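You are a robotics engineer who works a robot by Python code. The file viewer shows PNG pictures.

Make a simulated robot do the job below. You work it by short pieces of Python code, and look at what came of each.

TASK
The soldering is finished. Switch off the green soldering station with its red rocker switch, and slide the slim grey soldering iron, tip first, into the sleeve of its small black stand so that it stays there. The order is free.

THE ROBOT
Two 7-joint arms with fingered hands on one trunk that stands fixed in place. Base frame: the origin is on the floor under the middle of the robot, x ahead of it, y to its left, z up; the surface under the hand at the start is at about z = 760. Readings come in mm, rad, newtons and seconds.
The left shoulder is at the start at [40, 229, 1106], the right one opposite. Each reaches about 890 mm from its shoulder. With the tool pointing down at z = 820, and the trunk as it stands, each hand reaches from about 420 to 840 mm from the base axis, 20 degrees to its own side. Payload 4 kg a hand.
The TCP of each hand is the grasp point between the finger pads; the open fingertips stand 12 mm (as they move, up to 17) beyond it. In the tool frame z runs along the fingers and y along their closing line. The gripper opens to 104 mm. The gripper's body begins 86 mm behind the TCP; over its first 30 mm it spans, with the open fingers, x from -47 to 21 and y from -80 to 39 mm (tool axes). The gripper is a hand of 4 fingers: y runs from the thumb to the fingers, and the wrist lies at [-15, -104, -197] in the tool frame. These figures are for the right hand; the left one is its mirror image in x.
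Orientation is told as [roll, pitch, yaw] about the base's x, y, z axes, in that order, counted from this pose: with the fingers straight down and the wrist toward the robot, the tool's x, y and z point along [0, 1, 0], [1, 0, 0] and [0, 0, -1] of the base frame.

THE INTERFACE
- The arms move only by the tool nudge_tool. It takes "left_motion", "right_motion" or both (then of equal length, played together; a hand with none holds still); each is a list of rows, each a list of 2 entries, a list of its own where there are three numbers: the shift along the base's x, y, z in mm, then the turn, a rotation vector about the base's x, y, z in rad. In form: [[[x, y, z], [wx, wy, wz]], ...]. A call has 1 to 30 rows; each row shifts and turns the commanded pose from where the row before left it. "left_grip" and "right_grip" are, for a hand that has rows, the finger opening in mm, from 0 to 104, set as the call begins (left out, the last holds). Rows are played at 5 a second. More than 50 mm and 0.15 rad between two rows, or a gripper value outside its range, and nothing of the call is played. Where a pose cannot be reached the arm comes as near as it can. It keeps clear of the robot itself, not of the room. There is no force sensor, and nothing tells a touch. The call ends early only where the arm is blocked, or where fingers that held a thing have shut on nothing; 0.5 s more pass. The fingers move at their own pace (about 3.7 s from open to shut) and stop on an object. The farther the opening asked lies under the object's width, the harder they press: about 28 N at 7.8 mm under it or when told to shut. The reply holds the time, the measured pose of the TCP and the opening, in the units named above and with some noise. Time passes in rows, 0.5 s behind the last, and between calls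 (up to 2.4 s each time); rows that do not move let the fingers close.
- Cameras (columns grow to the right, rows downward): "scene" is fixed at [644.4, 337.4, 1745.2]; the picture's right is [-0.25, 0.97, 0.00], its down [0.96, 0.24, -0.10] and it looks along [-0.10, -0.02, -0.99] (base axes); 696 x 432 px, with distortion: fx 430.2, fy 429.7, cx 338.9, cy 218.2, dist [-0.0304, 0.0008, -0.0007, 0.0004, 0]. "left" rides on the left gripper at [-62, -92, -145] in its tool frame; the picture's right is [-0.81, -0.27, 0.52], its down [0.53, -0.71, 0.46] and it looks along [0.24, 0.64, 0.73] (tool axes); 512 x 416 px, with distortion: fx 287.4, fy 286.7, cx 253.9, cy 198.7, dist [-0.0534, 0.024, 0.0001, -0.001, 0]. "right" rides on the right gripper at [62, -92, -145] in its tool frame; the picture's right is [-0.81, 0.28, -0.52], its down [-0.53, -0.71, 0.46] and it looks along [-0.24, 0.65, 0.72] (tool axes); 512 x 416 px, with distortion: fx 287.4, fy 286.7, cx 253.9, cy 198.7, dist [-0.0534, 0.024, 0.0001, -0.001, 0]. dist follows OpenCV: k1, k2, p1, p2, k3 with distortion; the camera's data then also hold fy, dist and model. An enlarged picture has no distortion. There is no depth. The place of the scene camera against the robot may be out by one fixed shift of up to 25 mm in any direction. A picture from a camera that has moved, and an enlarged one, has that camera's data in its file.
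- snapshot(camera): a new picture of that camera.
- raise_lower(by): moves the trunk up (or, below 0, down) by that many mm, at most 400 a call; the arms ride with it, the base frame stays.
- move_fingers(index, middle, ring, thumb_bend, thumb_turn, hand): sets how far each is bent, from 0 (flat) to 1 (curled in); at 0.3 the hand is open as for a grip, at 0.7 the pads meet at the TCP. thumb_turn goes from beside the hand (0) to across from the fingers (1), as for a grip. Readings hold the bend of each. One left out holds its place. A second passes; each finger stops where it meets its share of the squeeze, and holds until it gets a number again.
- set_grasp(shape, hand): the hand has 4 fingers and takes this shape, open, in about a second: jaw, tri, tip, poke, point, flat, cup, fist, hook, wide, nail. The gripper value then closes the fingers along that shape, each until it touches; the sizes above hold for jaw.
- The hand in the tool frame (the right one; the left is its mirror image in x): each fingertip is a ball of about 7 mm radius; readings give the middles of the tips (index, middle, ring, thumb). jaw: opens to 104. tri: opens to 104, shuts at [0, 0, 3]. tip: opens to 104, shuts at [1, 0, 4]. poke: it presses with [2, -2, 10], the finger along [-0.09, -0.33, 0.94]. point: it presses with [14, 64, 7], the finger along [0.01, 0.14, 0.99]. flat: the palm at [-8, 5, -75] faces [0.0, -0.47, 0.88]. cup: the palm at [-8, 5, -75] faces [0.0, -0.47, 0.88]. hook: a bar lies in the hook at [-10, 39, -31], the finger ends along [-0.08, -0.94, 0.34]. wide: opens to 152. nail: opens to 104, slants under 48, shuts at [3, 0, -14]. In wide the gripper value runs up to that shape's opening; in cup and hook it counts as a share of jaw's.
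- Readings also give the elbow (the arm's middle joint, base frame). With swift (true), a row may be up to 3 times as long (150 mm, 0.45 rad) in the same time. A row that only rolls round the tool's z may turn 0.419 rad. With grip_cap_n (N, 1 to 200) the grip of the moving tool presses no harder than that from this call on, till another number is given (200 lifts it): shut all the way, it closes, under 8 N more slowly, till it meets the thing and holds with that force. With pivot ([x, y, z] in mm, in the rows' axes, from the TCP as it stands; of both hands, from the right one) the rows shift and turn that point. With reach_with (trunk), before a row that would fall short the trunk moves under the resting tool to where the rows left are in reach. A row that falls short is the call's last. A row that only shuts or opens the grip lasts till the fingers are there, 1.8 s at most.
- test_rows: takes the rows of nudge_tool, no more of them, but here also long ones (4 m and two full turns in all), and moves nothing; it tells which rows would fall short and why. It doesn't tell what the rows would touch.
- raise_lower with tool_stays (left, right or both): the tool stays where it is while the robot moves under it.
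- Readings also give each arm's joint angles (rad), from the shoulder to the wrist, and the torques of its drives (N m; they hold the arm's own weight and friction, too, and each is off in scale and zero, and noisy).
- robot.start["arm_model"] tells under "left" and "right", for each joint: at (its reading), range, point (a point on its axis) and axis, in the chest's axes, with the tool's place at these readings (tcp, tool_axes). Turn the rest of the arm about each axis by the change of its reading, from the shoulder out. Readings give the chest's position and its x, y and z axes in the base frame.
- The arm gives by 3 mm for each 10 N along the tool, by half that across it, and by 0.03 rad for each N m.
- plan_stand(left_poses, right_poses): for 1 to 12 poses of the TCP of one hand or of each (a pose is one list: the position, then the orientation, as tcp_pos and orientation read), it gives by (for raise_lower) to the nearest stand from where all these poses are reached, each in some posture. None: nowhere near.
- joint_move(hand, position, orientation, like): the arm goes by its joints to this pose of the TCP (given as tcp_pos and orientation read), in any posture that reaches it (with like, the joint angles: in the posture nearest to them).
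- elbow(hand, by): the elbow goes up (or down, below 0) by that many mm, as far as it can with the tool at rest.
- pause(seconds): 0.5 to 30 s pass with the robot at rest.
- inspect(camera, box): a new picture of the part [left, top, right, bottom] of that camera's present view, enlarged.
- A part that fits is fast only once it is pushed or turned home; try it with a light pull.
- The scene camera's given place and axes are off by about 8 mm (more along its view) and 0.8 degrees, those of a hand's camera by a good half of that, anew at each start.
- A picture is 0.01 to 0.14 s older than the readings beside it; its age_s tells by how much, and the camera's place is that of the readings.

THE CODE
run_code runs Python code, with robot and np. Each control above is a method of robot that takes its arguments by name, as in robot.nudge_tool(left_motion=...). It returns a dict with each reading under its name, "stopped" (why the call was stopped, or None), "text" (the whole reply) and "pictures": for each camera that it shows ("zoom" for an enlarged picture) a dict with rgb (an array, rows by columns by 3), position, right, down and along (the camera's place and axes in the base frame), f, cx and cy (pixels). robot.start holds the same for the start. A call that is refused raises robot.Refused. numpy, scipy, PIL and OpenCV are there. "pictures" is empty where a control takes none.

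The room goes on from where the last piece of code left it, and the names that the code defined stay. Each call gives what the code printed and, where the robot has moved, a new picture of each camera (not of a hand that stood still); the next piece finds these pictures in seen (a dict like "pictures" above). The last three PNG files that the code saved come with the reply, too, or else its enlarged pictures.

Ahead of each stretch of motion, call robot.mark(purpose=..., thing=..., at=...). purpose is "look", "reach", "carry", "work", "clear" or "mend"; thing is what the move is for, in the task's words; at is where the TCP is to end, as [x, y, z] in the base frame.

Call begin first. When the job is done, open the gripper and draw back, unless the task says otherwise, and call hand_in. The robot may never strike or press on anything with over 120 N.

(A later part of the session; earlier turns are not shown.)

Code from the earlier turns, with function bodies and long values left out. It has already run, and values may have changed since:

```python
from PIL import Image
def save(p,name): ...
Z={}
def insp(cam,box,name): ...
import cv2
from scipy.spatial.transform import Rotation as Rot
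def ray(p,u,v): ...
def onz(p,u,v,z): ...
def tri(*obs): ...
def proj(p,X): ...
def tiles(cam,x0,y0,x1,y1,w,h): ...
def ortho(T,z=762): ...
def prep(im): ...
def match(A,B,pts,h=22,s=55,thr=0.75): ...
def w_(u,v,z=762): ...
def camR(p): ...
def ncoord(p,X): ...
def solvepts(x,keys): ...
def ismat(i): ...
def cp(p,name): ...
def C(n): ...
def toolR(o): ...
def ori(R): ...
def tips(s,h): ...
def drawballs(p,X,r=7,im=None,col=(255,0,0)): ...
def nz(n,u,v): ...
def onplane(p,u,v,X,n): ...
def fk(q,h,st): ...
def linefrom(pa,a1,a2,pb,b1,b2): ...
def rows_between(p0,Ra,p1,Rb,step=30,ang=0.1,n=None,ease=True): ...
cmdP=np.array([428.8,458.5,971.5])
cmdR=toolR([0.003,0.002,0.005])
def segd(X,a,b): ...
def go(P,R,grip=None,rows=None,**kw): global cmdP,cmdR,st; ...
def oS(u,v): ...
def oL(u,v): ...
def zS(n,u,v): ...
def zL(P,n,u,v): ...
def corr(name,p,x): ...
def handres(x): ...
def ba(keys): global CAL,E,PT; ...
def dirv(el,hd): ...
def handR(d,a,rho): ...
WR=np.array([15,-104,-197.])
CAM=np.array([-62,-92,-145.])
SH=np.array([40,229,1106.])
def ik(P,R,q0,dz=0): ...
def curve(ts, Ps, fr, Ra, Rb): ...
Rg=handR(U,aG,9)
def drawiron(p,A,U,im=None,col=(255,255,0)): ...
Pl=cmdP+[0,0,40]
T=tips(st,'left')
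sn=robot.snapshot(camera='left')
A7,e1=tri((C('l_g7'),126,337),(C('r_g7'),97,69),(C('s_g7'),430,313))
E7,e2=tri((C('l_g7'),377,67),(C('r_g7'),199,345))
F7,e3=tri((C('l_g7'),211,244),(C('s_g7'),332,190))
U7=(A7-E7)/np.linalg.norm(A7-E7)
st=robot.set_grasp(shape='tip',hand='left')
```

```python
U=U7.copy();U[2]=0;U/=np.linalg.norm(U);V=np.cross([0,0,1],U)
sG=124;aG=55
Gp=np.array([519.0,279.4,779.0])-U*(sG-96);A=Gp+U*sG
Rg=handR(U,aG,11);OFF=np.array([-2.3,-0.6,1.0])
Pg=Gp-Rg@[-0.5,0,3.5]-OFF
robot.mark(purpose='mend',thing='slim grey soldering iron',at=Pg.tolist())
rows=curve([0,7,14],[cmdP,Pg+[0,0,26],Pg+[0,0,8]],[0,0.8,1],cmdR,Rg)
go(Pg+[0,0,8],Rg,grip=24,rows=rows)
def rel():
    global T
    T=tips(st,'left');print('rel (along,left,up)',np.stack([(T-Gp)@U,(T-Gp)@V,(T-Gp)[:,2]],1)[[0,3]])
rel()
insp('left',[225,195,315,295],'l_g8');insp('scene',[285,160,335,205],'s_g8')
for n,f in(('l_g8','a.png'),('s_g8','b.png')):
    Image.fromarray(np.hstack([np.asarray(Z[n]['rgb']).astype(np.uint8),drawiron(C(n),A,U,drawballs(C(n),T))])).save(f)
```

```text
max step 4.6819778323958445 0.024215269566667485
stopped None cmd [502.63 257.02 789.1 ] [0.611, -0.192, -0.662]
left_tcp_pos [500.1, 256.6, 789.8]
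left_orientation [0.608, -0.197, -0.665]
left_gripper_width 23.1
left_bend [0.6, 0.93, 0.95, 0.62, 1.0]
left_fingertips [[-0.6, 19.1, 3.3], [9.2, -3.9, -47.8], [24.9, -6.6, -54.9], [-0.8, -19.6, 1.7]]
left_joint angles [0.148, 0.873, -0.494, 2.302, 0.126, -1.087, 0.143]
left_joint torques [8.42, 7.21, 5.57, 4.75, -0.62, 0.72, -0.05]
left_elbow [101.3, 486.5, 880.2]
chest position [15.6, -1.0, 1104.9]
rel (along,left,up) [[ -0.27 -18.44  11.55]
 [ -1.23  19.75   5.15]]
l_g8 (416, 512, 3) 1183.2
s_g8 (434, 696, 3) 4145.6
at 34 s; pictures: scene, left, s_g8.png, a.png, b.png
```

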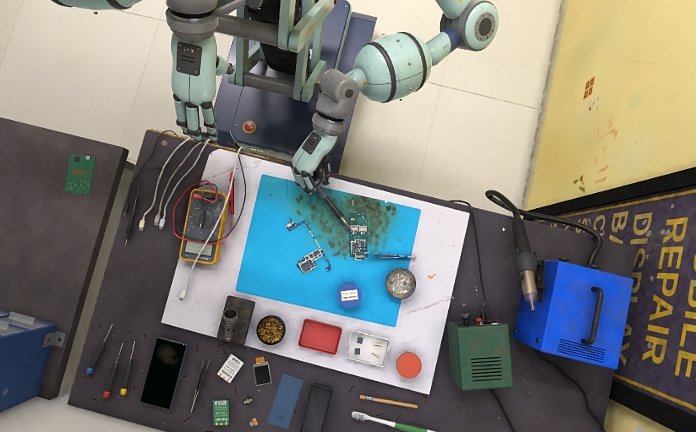

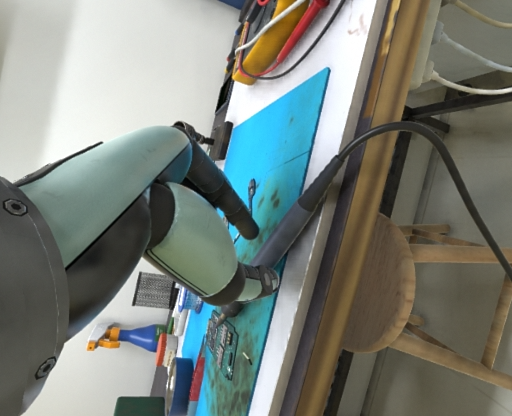

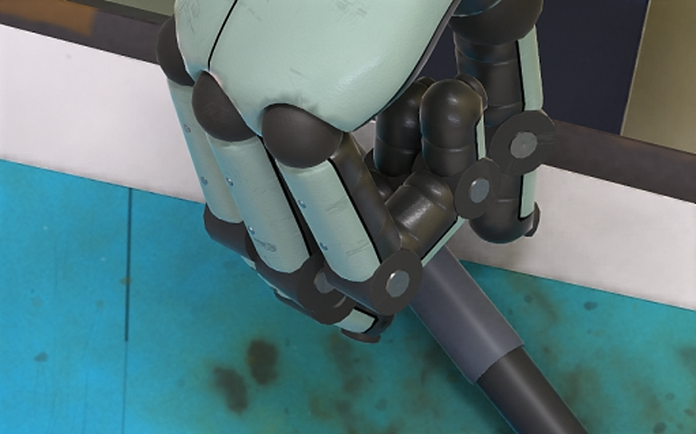

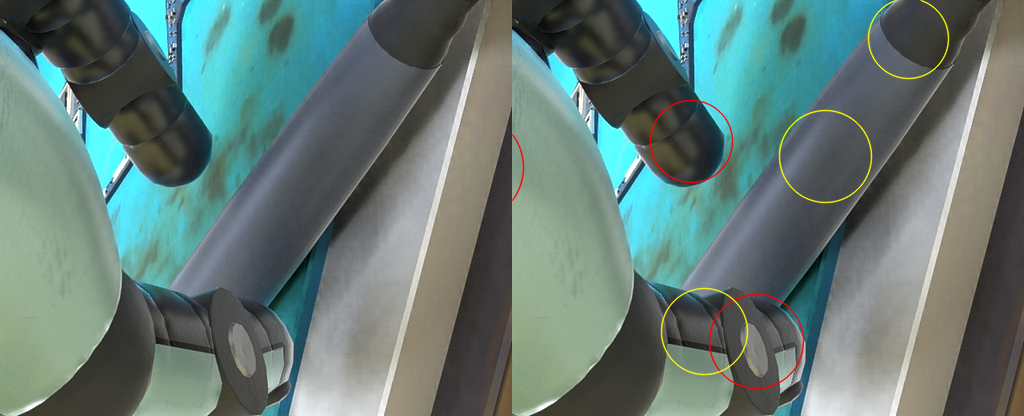

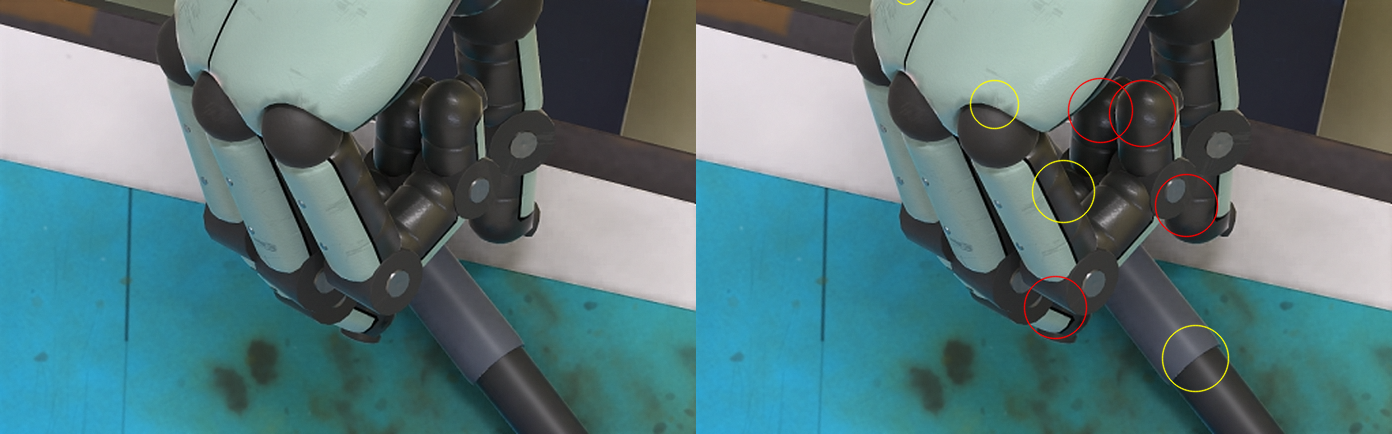

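```python
Rg2=handR(U,aG,6)
Pg=cmdP+(Rg-Rg2)@[-0.7,0,2.5]+[0,0,-9.3]-V*1.3
go(Pg,Rg2,n=4);rel()
go(Pg,Rg2,grip=0,rows=[[[0,0,0],[0,0,0]]]*2,grip_cap_n=9);rel()
insp('left',[225,195,315,295],'l_g9');insp('scene',[285,160,365,240],'s_g9')
for n,f in(('l_g9','a.png'),('s_g9','b.png')):
    Image.fromarray(np.hstack([np.asarray(Z[n]['rgb']).astype(np.uint8),drawiron(C(n),A,U,drawballs(C(n),T))])).save(f)
```

```text
stopped None cmd [503.82 256.1  779.83] [0.611, -0.105, -0.662]
left_tcp_pos [499.5, 256.3, 781.8]
left_orientation [0.608, -0.103, -0.663]
left_gripper_width 23.2
left_bend [0.6, 0.93, 0.95, 0.62, 1.0]
left_fingertips [[-0.6, 19.1, 3.3], [9.2, -3.9, -47.8], [24.9, -6.6, -54.9], [1.1, -19.5, 2.8]]
left_joint angles [0.22, 0.848, -0.546, 2.278, 0.169, -1.19, 0.087]
left_joint torques [7.97, 7.24, 4.79, 3.94, -0.32, 0.59, 0.07]
left_elbow [115.6, 477.8, 879.4]
chest position [15.5, -1.1, 1104.9]
rel (along,left,up) [[ -0.83 -18.13   1.73]
 [  0.31  20.4   -0.87]]
stopped None cmd [503.82 256.1  779.83] [0.611, -0.105, -0.662]
left_tcp_pos [499.4, 256.4, 781.6]
left_orientation [0.609, -0.106, -0.66]
left_gripper_width 9.7
left_bend [0.65, 0.97, 0.99, 0.66, 1.0]
left_fingertips [[-1.0, 11.8, 3.9], [9.3, -2.5, -52.9], [25.5, -6.3, -61.2], [0.1, -13.6, 3.2]]
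left_joint angles [0.218, 0.848, -0.545, 2.278, 0.168, -1.187, 0.091]
left_joint torques [8.46, 7.39, 4.77, 4.27, -0.29, 0.48, -0.08]
left_elbow [119.1, 473.6, 876.8]
chest position [15.6, -1.1, 1104.9]
rel (along,left,up) [[ -0.75 -10.81   0.1 ]
 [ -0.3   14.58  -1.39]]
l_g9 (416, 512, 3) 1183.2
s_g9 (434, 696, 3) 2331.9
at 37 s; pictures: scene, left, s_g9.png, a.png, b.png
```

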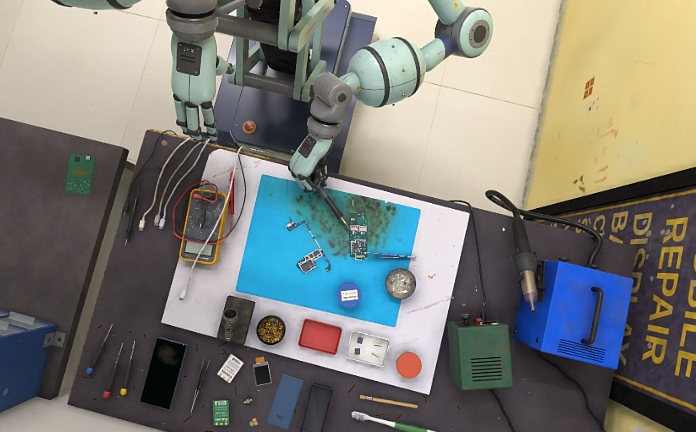

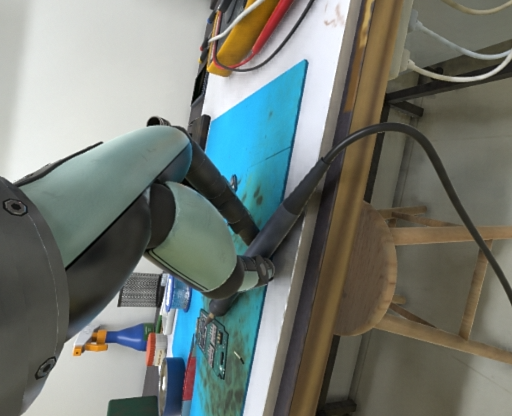

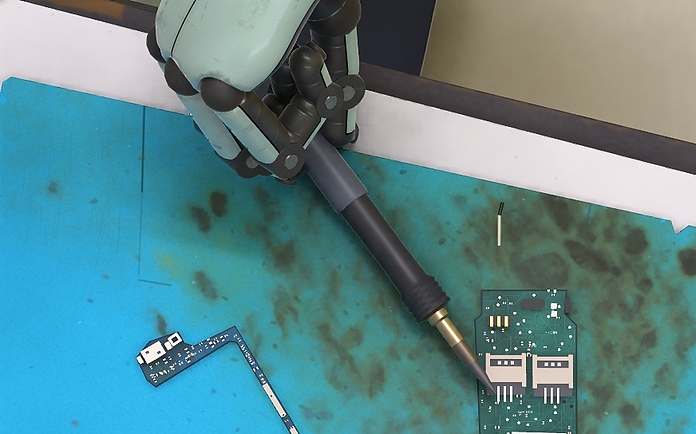

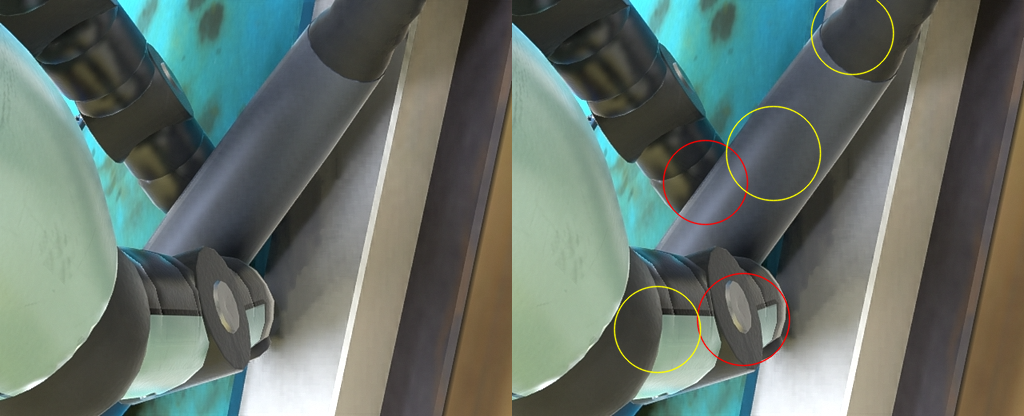

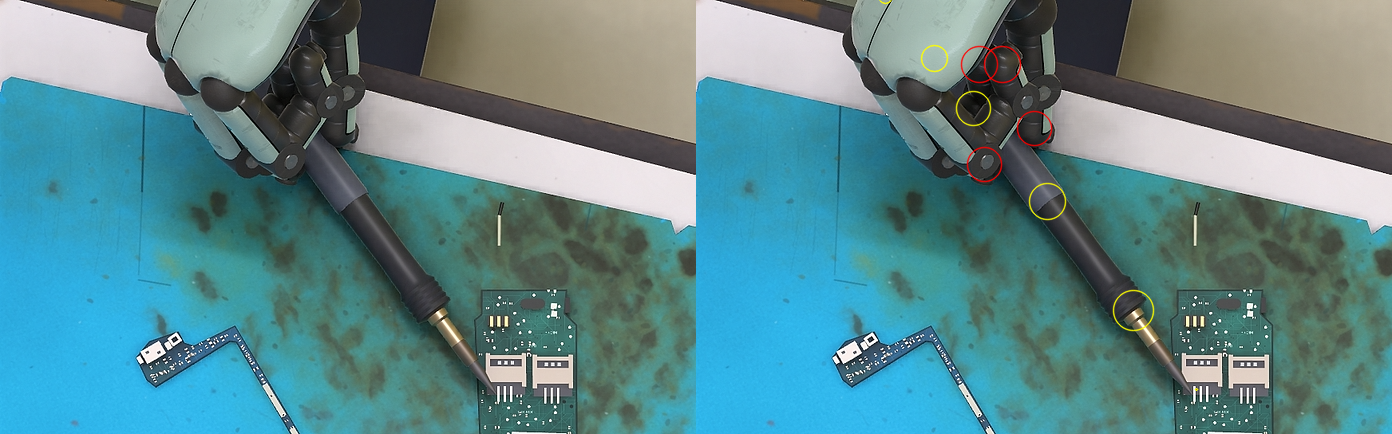

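```python
Pl=cmdP+[0,0,11]
robot.mark(purpose='carry',thing='slim grey soldering iron',at=Pl.tolist())
go(Pl,cmdR,rows=[[[0,0,k],[0,0,0]] for k in (3,4,4)]);rel()
a=insp('left',[195,150,335,330],'l_g10')['rgb']
st=robot.pause(seconds=2);print(st['left_gripper_width'],st['left_fingertips'])
b=insp('left',[195,150,335,330],'l_g11')['rgb']
Image.fromarray(np.hstack([a,b,np.clip(np.abs(a.astype(int)-b)*3,0,255)]).astype(np.uint8)).save('a.png')
```

```text
stopped None cmd [503.82 256.1  790.83] [0.611, -0.105, -0.662]
left_tcp_pos [500.5, 255.8, 792.6]
left_orientation [0.607, -0.105, -0.663]
left_gripper_width 9.6
left_bend [0.65, 0.98, 1.0, 0.66, 1.0]
left_fingertips [[-1.0, 11.8, 3.9], [8.4, -3.2, -54.0], [25.5, -6.3, -61.2], [0.1, -13.6, 3.2]]
left_joint angles [0.239, 0.852, -0.538, 2.293, 0.195, -1.216, 0.084]
left_joint torques [10.07, 6.62, 5.65, 4.66, -0.63, 0.61, -0.11]
left_elbow [122.7, 479.2, 881.2]
chest position [15.7, -1.0, 1104.9]
rel (along,left,up) [[ -0.6  -12.05  11.08]
 [ -0.07  13.34   9.62]]
l_g10 (416, 512, 3) 654.8
8.7 [[-1.0, 11.8, 3.9], [9.3, -3.6, -54.9], [25.5, -6.3, -61.2], [0.1, -13.6, 3.2]]
l_g11 (416, 512, 3) 654.8
at 40 s; pictures: scene, left, l_g10.png, l_g11.png, a.png
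```

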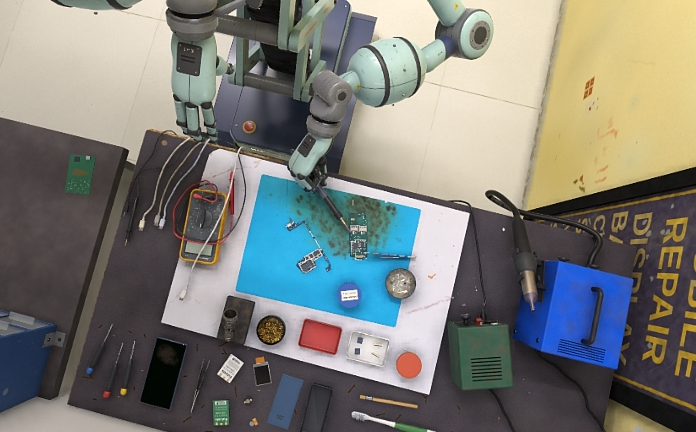

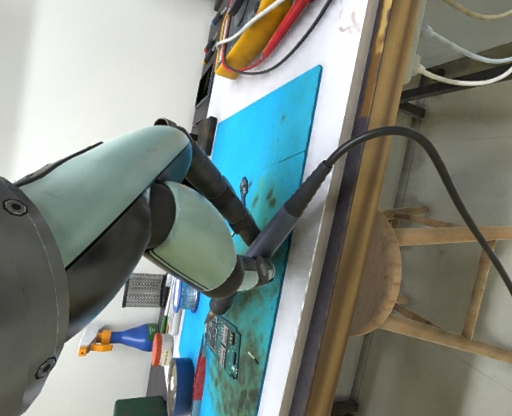

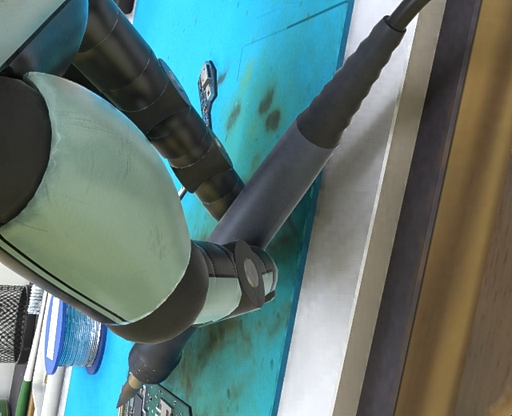

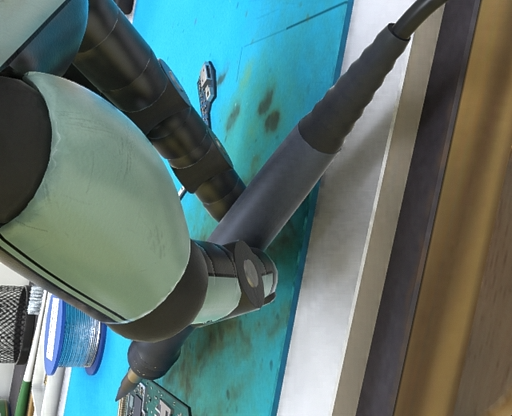

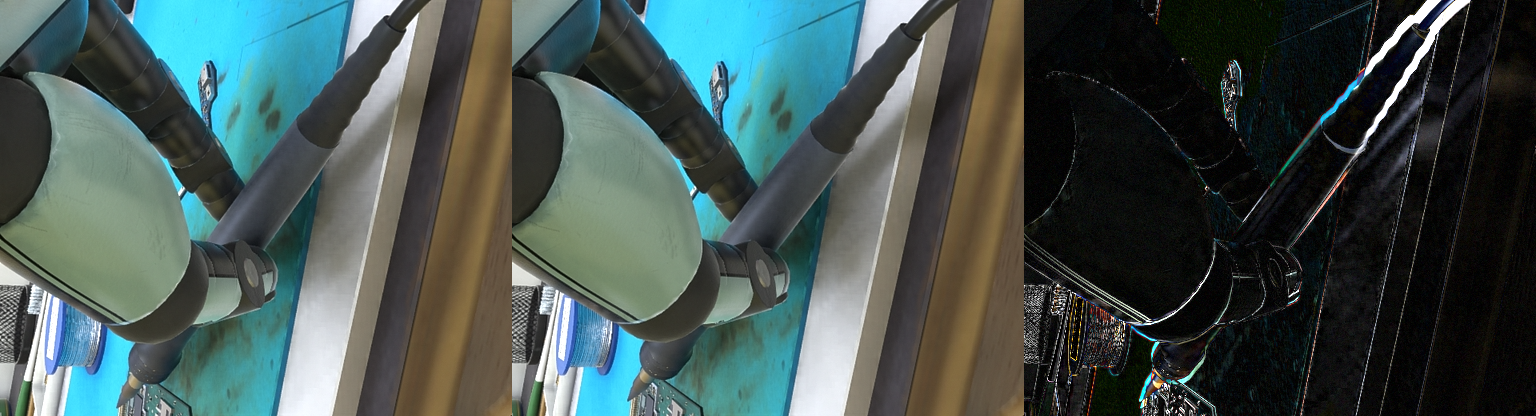

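```python
c=insp('left',[195,150,335,330],'l_g12')['rgb']
Image.fromarray(np.hstack([b,c,np.clip(np.abs(c.astype(int)-b)*3,0,255)]).astype(np.uint8)).save('a.png')
insp('scene',[285,160,365,240],'s_g12');insp('right',[0,105,120,305],'r_g12')
```

```text
l_g12 (416, 512, 3) 654.8
s_g12 (434, 696, 3) 2331.9
r_g12 (416, 512, 3) 580.2
at 40 s; pictures: a.png, s_g12.png, r_g12.png
```

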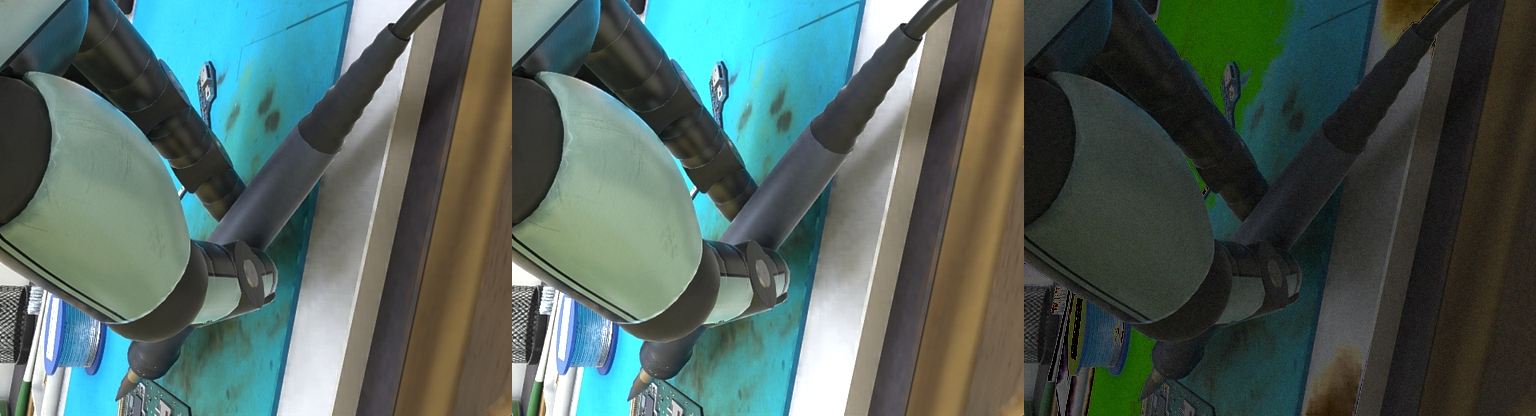

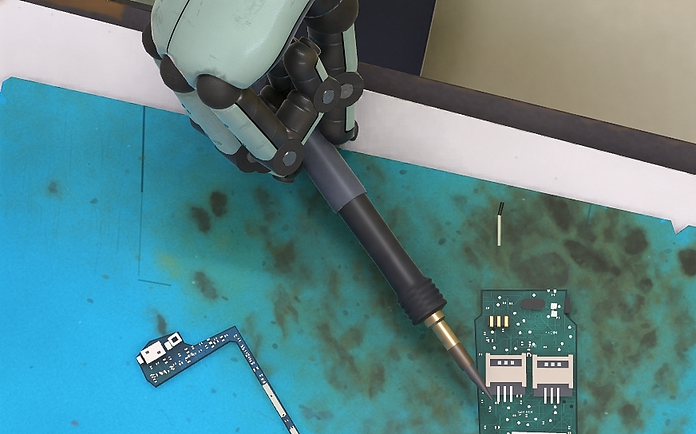

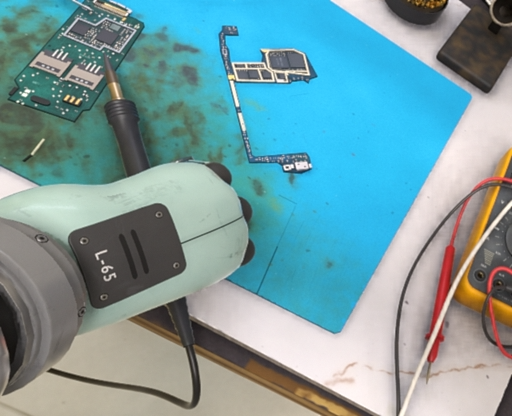

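```python
At,e1=tri((C('l_g12'),117,401),(C('s_g12'),490,397),(C('r_g12'),106,56));Et,e2=tri((C('l_g12'),399,32),(C('r_g12'),189,345))
print(At,e1,Et,e2,np.linalg.norm(At-Et))
dt=cmdR.T@(At-Et)/np.linalg.norm(At-Et);tt_=cmdR.T@(At-cmdP);print(dt,tt_,tt_-dt*124)
M=tri((C('s_sl2'),331,111),(C('r_sl'),250,237))[0];En=tri((C('s_sl2'),309,375),(C('r_sl'),248,243))[0];print(M,En)
D=dirv(37.7,0.1)
def align(R,dt,D):
    a=R@dt;ax=np.cross(a,D);return Rot.from_rotvec(ax/np.linalg.norm(ax)*np.arccos(np.clip(a@D,-1,1))).as_matrix()@R
Ri=align(handR(D,aG,78),dt,D)
Ppre=M-D*22-Ri@tt_;Pin=M+D*76-Ri@tt_
print(Ppre,Pin,'wrist',Pin+Ri@WR,np.linalg.norm(Pin+Ri@WR-SH))
rows=curve([0,4,14,23,25],[cmdP,cmdP+[4,-2,38],[585,210,905],Ppre+[-6,2,0],Ppre],[0,0.03,0.52,0.97,1],cmdR,Ri)
p=cmdP.copy();R=cmdR.copy()
for i,r_ in enumerate(rows):
    p=p+r_[0];R=Rot.from_rotvec(r_[1]).as_matrix()@R
    if i%3==0: print(i,'tip',p+R@tt_,'tail',p+R@(tt_-dt*205),'cam',p+R@CAM,'wrist',p+R@WR)
print(robot.test_rows(left_motion=rows+[[(D*49).tolist(),[0,0,0]]]*2+[[(D*5).tolist(),[0,0,0]]]*3)['text'])
```

```text
[581.86 351.85 790.89] [1.54 0.86 1.63] [448.09 197.87 788.39] [0.16 0.16] 203.99117548214295
[0.82 0.05 0.57] [101.04   2.69  71.02] [-0.86 -4.04  0.67]
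[801.35 155.45 845.93] [861.89 155.56 799.24]
[688.79 155.44 938.16] [766.33 155.57 878.23] wrist [645.69 342.75 894.4 ] 651.5994105380358
max step 15.808345021868043 0.08428986225807016
0 tip [582.27 351.63 800.54] tail [447.7  196.98 798.55] cam [342.75 212.24 874.1 ] wrist [346.65 251.65 959.  ]
3 tip [586.77 349.03 825.01] tail [450.86 195.6  828.77] cam [346.1  214.54 903.76] wrist [350.42 257.02 987.15]
6 tip [602.79 337.95 839.33] tail [462.51 190.19 861.94] cam [358.62 221.24 934.06] wrist [ 364.49  273.49 1011.6 ]
9 tip [632.45 313.35 844.32] tail [484.93 181.73 898.56] cam [383.48 233.28 961.86] wrist [ 392.77  300.9  1026.04]
12 tip [665.8  280.89 846.52] tail [511.75 174.57 930.12] cam [414.03 245.39 979.03] wrist [ 427.78  325.7  1025.28]
15 tip [699.72 245.72 849.32] tail [541.24 167.98 953.56] cam [447.69 252.6  985.86] wrist [ 465.92  340.16 1013.74]
18 tip [740.45 202.2  854.24] tail [579.04 159.9  973.33] cam [490.61 254.81 984.73] wrist [513.91 345.3  991.43]
21 tip [772.19 167.61 859.15] tail [609.95 154.87 983.81] cam [525.78 254.03 977.57] wrist [553.   343.12 967.63]
24 tip [783.94 155.42 859.38] tail [621.74 155.14 984.75] cam [539.35 255.05 971.03] wrist [568.16 342.62 954.33]
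every row is in reach
left fingertips at the last pose, as now bent (base frame): [[785.0, 150.0, 877.0], [763.0, 206.0, 892.0], [770.0, 221.0, 886.0], [769.0, 156.0, 859.0]]
at 40 s; pictures: scene
```

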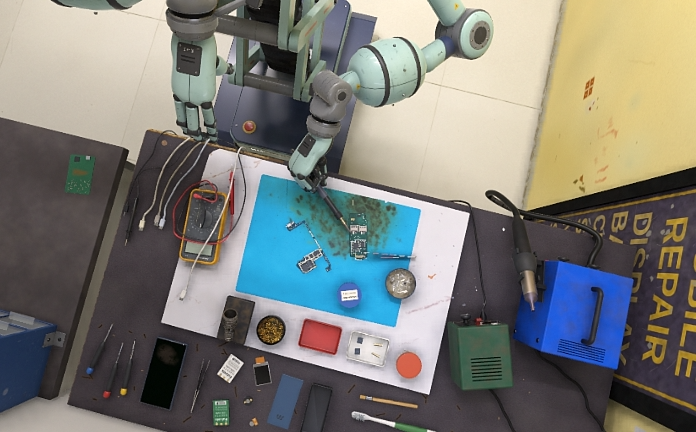

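```python
robot.mark(purpose='carry',thing='slim grey soldering iron',at=Ppre.tolist())
go(Ppre,Ri,rows=rows)
```

```text
stopped None cmd [688.79 155.44 938.16] [-0.719, -0.832, -0.312]
left_tcp_pos [686.1, 154.7, 939.5]
left_orientation [-0.718, -0.834, -0.312]
left_gripper_width 11.3
left_bend [0.67, 1.0, 1.0, 0.66, 1.0]
left_fingertips [[-1.5, 11.5, 4.2], [9.6, -2.5, -58.5], [24.7, -4.7, -64.7], [-0.4, -13.8, 3.3]]
left_joint angles [0.632, 0.431, -0.213, 1.405, 1.749, -0.789, -0.618]
left_joint torques [17.82, 4.29, 4.22, 6.17, 0.61, 0.76, 0.02]
left_elbow [251.9, 367.4, 868.9]
chest position [15.8, -1.0, 1104.9]
at 45 s; pictures: scene, left
```

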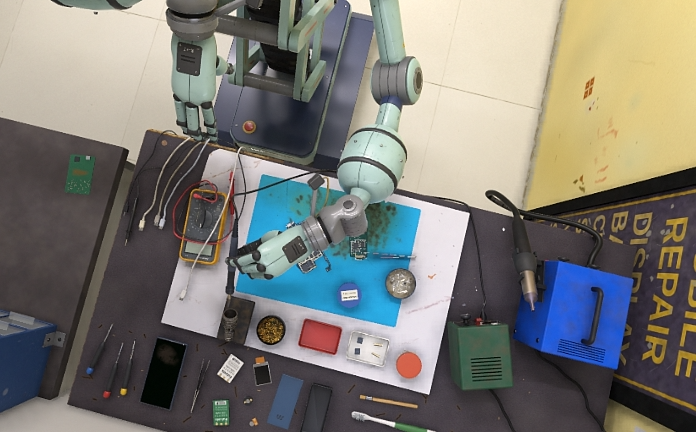

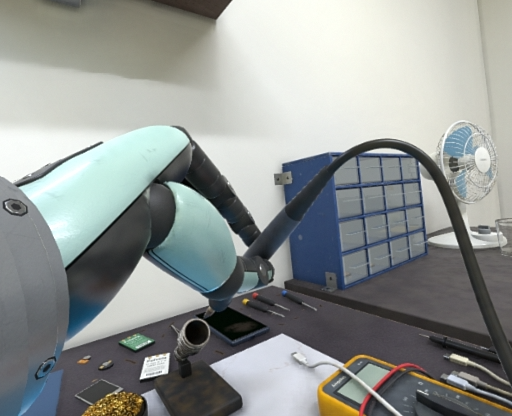

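```python
insp('left',[165,285,240,365],'l_i1');insp('scene',[205,205,265,345],'s_i1');insp('right',[150,85,250,200],'r_i1')
insp('left',[195,150,335,330],'l_i1b');insp('scene',[212,285,250,342],'s_i1b')
Image.fromarray(np.hstack([Z['l_i1']['rgb'],Z['l_i1b']['rgb'],Z['r_i1']['rgb']]).astype(np.uint8)).save('a.png')
Image.fromarray(np.hstack([Z['s_i1']['rgb'],Z['s_i1b']['rgb']]).astype(np.uint8)).save('b.png')
Image.fromarray(np.asarray(Z['l_i1']['rgb']).astype(np.uint8)).resize((1024,832),Image.LANCZOS).save('c.png')
```

```text
l_i1 (416, 512, 3) 1443.4
s_i1 (434, 696, 3) 1324.5
r_i1 (416, 512, 3) 1024.1
l_i1b (416, 512, 3) 654.8
s_i1b (434, 696, 3) 3237.2
at 45 s; pictures: a.png, b.png, c.png
```

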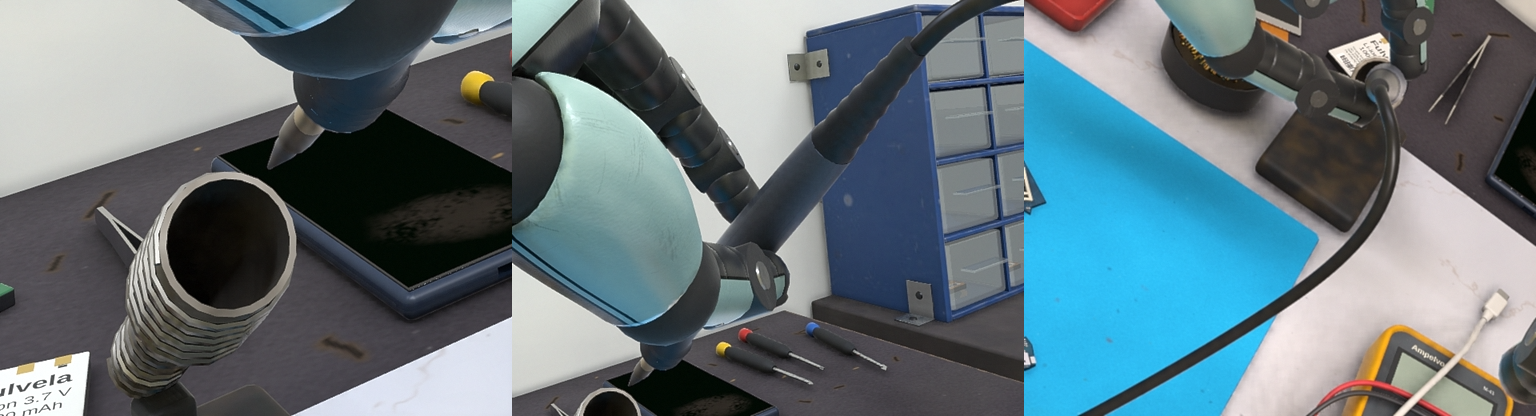

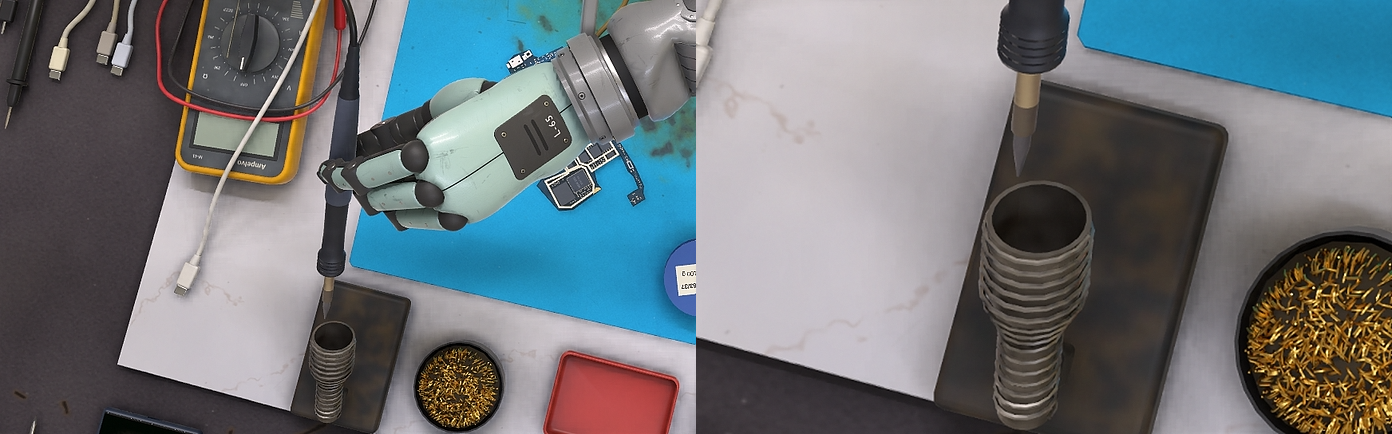

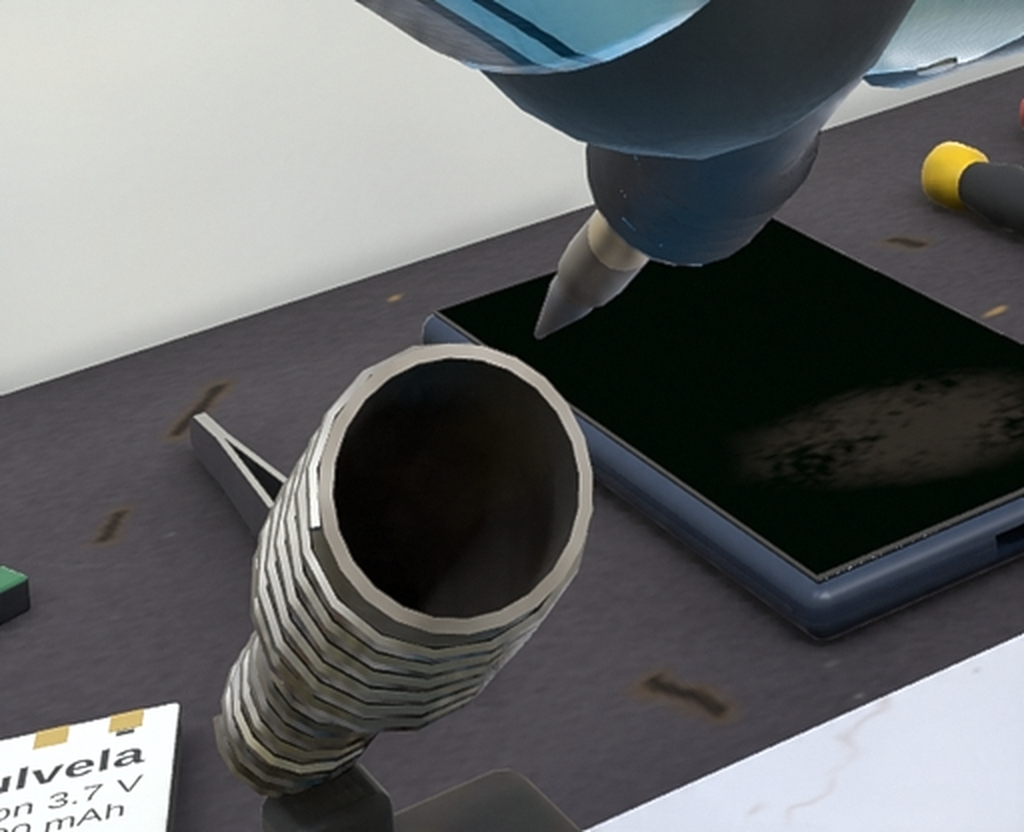

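```python
Mi,e0=tri((C('l_i1'),228,244),(C('s_i1b'),1040-696,219))
Eni,e3=tri((C('l_i1'),143,361),(C('s_sl2'),309,375))
Ai,e1=tri((C('l_i1'),269.5,167.5),(C('s_i1b'),1018.5-696,176))
Bi,e2=tri((C('l_i1b'),833-512,146),(C('s_i1'),349,98))
print(Mi,e0,Eni,e3,Ai,e1,Bi,e2,np.linalg.norm(Ai-Bi))
def elhd(d): return np.degrees([np.arctan2(-d[2],np.hypot(d[0],d[1])),np.arctan2(d[1],d[0])])
print('sleeve',elhd(Eni-Mi),np.linalg.norm(Eni-Mi),'iron',elhd(Ai-Bi))
Ls=np.cross([0,0,1],D);Ls/=np.linalg.norm(Ls);Us=np.cross(D,Ls);FS=np.stack([D,Ls,Us],1)
print('tip',(Ai-Mi)@FS,'back',(Bi-Mi)@FS)
def drawsleeve(p,M,D,sc=1):
    im=cv2.resize(np.asarray(p['rgb']).astype(np.uint8),None,fx=sc,fy=sc,interpolation=cv2.INTER_CUBIC)
    l=np.cross([0,0,1],D);l/=np.linalg.norm(l);u=np.cross(D,l);t=np.linspace(0,2*np.pi,40)[:,None]
    for s,r in [(0,12.9),(29,15),(45,8.5),(76,8.5)]:
        uv=(proj(p,M+D*s+r*(np.cos(t)*l+np.sin(t)*u))+0.5)*sc-0.5
        cv2.polylines(im,[np.round(uv*16).astype(np.int32)],True,(255,255,0),1,cv2.LINE_AA,4)
    return im
Image.fromarray(drawsleeve(C('l_i1'),Mi,D,2)).save('a.png');Image.fromarray(drawsleeve(C('s_sl2'),Mi,D,2)).save('b.png')
```

```text
[801.48 156.46 846.98] [0.77 0.77] [861.91 156.08 800.31] [0.79 0.79] [789.23 151.61 863.75] [0.72 0.72] [649.64 152.92 961.55] [0.28 0.28] 170.4452726932578
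sleeve [37.68 -0.36] 76.34784080879005 iron [35.01 -0.54]
tip [-19.96  -4.83   5.77] back [-190.21   -3.27   -2.21]
at 45 s; pictures: a.png, b.png
```

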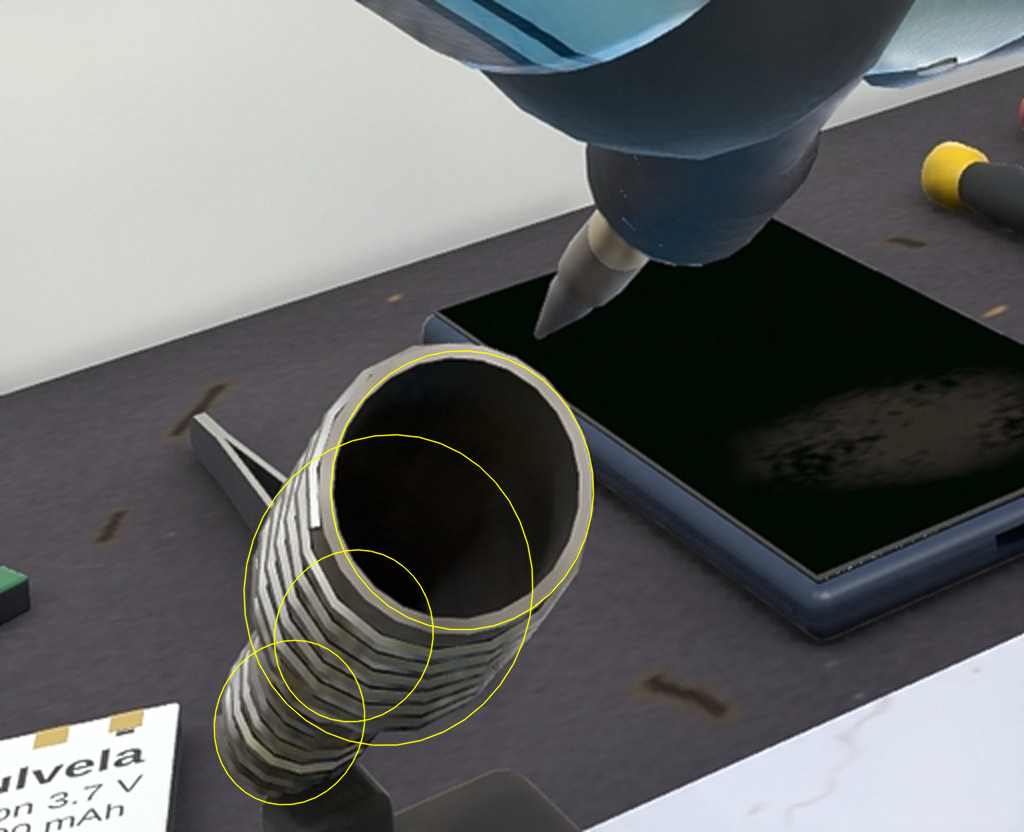

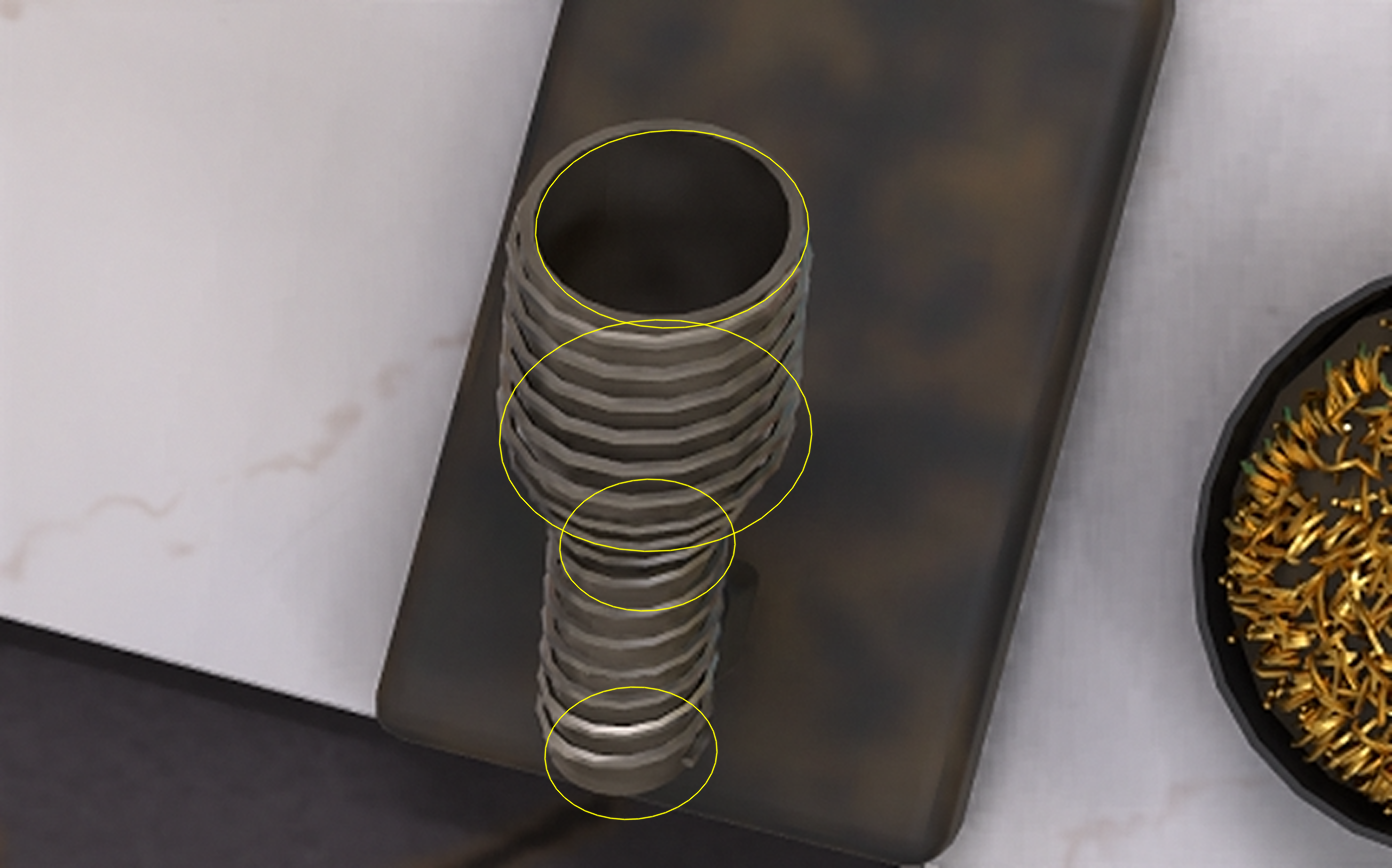

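```python
dt=cmdR.T@(Ai-Bi)/np.linalg.norm(Ai-Bi);tt_=cmdR.T@(Ai-cmdP)
Ri2=align(cmdR,dt,dirv(36.5,0))
def pose(depth,up,R): return Mi+D*depth+Us*up-R@tt_
Pa=pose(-4,0.8,Ri2);Pb=pose(38,0.8,Ri2)
robot.mark(purpose='carry',thing='slim grey soldering iron into the sleeve of its stand',at=Pb.tolist())
go(Pb,Ri2,rows=curve([0,3,9],[cmdP,Pa,Pb],[0,1,1],cmdR,Ri2))
insp('left',[160,280,250,375],'l_i2');insp('scene',[205,225,265,345],'s_i2');insp('left',[195,150,335,330],'l_i2b');insp('scene',[212,285,250,342],'s_i2b')
Image.fromarray(np.hstack([Z['l_i2']['rgb'],Z['l_i2b']['rgb']]).astype(np.uint8)).save('a.png')
Image.fromarray(np.hstack([Z['s_i2']['rgb'],Z['s_i2b']['rgb']]).astype(np.uint8)).save('b.png')
```

```text
max step 7.943085255456911 0.012344157024129044
stopped None cmd [733.54 159.38 901.38] [-0.725, -0.806, -0.302]
left_tcp_pos [731.1, 159.2, 901.8]
left_orientation [-0.728, -0.805, -0.299]
left_gripper_width 11.3
left_bend [0.67, 0.99, 1.0, 0.66, 1.0]
left_fingertips [[-1.5, 11.5, 4.2], [8.2, -4.5, -55.7], [24.8, -4.8, -62.2], [-0.4, -13.8, 3.3]]
left_joint angles [0.742, 0.339, -0.195, 1.093, 1.801, -0.864, -0.824]
left_joint torques [19.74, 2.93, 3.04, 6.16, 0.9, 0.31, -0.11]
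left_elbow [282.4, 339.6, 883.0]
chest position [16.0, -1.0, 1104.9]
l_i2 (416, 512, 3) 1213.4
s_i2 (434, 696, 3) 1543.7
l_i2b (416, 512, 3) 654.8
s_i2b (434, 696, 3) 3237.2
at 48 s; pictures: scene, left, s_i2b.png, a.png, b.png
```

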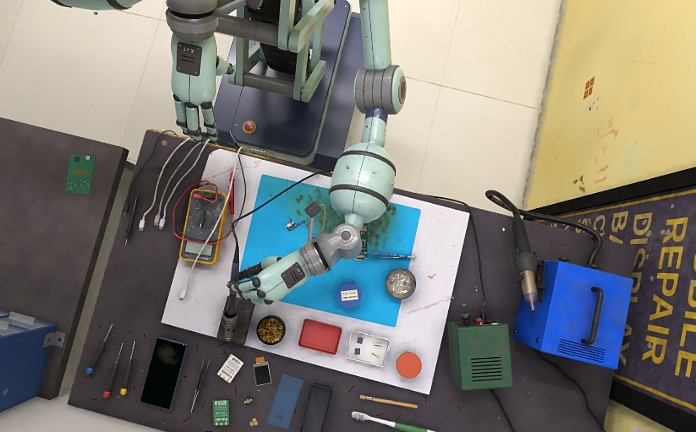

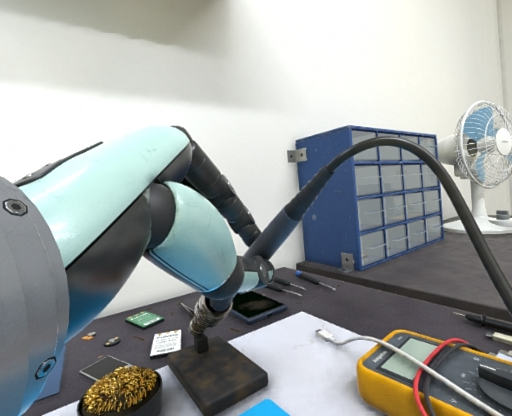

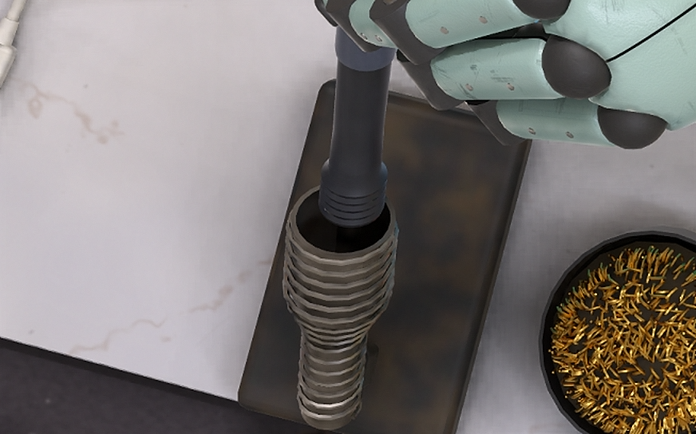

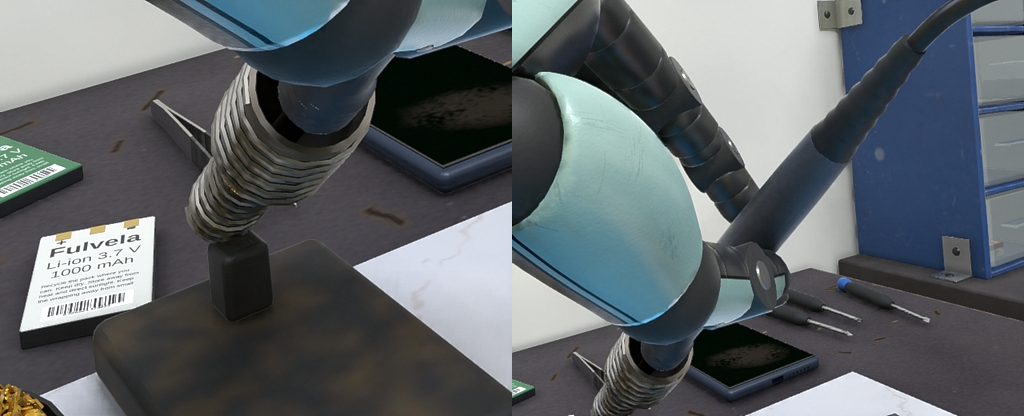

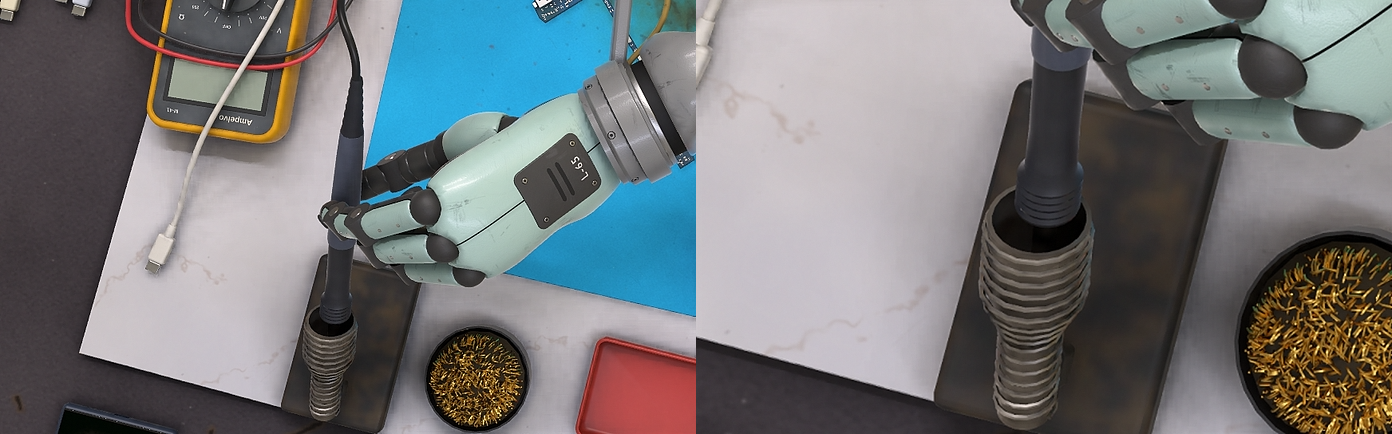

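```python
Pc=cmdP+D*31-Ls*1.6-Us*0.5
robot.mark(purpose='carry',thing='slim grey soldering iron into the sleeve of its stand',at=Pc.tolist())
go(Pc,cmdR,rows=curve([0,1,5,7],[cmdP,cmdP+D*3-Ls*1.2,Pc-D*6,Pc],[0,0,0,0],cmdR,cmdR))
def look(k):
    insp('left',[160,280,250,375],'l_i%d'%k);insp('scene',[205,225,265,345],'s_i%d'%k);insp('left',[195,150,335,330],'l_i%db'%k);insp('scene',[212,285,250,342],'s_i%db'%k)
    df=lambda a,b:np.clip(np.abs(Z[a]['rgb'].astype(int)-Z[b]['rgb'])*3,0,255)
    Image.fromarray(np.hstack([Z['l_i%d'%k]['rgb'],Z['l_i%db'%k]['rgb'],df('l_i%db'%k,'l_i%db'%(k-1))]).astype(np.uint8)).save('a.png')
    Image.fromarray(np.hstack([Z['s_i%db'%k]['rgb'],df('s_i%db'%k,'s_i1b')]).astype(np.uint8)).save('b.png')
    save(Z['s_i%d'%k],'c.png')
look(3)
```

```text
max step 6.184033276349596 0.0
stopped None cmd [757.76 157.82 882.02] [-0.725, -0.806, -0.302]
left_tcp_pos [754.8, 157.6, 883.1]
left_orientation [-0.728, -0.805, -0.301]
left_gripper_width 10.5
left_bend [0.66, 0.99, 1.0, 0.66, 1.0]
left_fingertips [[-1.1, 12.0, 4.4], [8.2, -4.5, -55.7], [24.8, -4.8, -62.2], [-0.4, -13.1, 3.2]]
left_joint angles [0.829, 0.279, -0.171, 0.876, 1.833, -0.913, -0.976]
left_joint torques [20.48, 1.97, 2.35, 6.21, 0.94, 0.18, -0.12]
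left_elbow [303.9, 318.0, 903.3]
chest position [15.9, -1.0, 1104.9]
l_i3 (416, 512, 3) 1213.4
s_i3 (434, 696, 3) 1543.7
l_i3b (416, 512, 3) 654.8
s_i3b (434, 696, 3) 3237.2
at 50 s; pictures: scene, left, a.png, b.png, c.png
```

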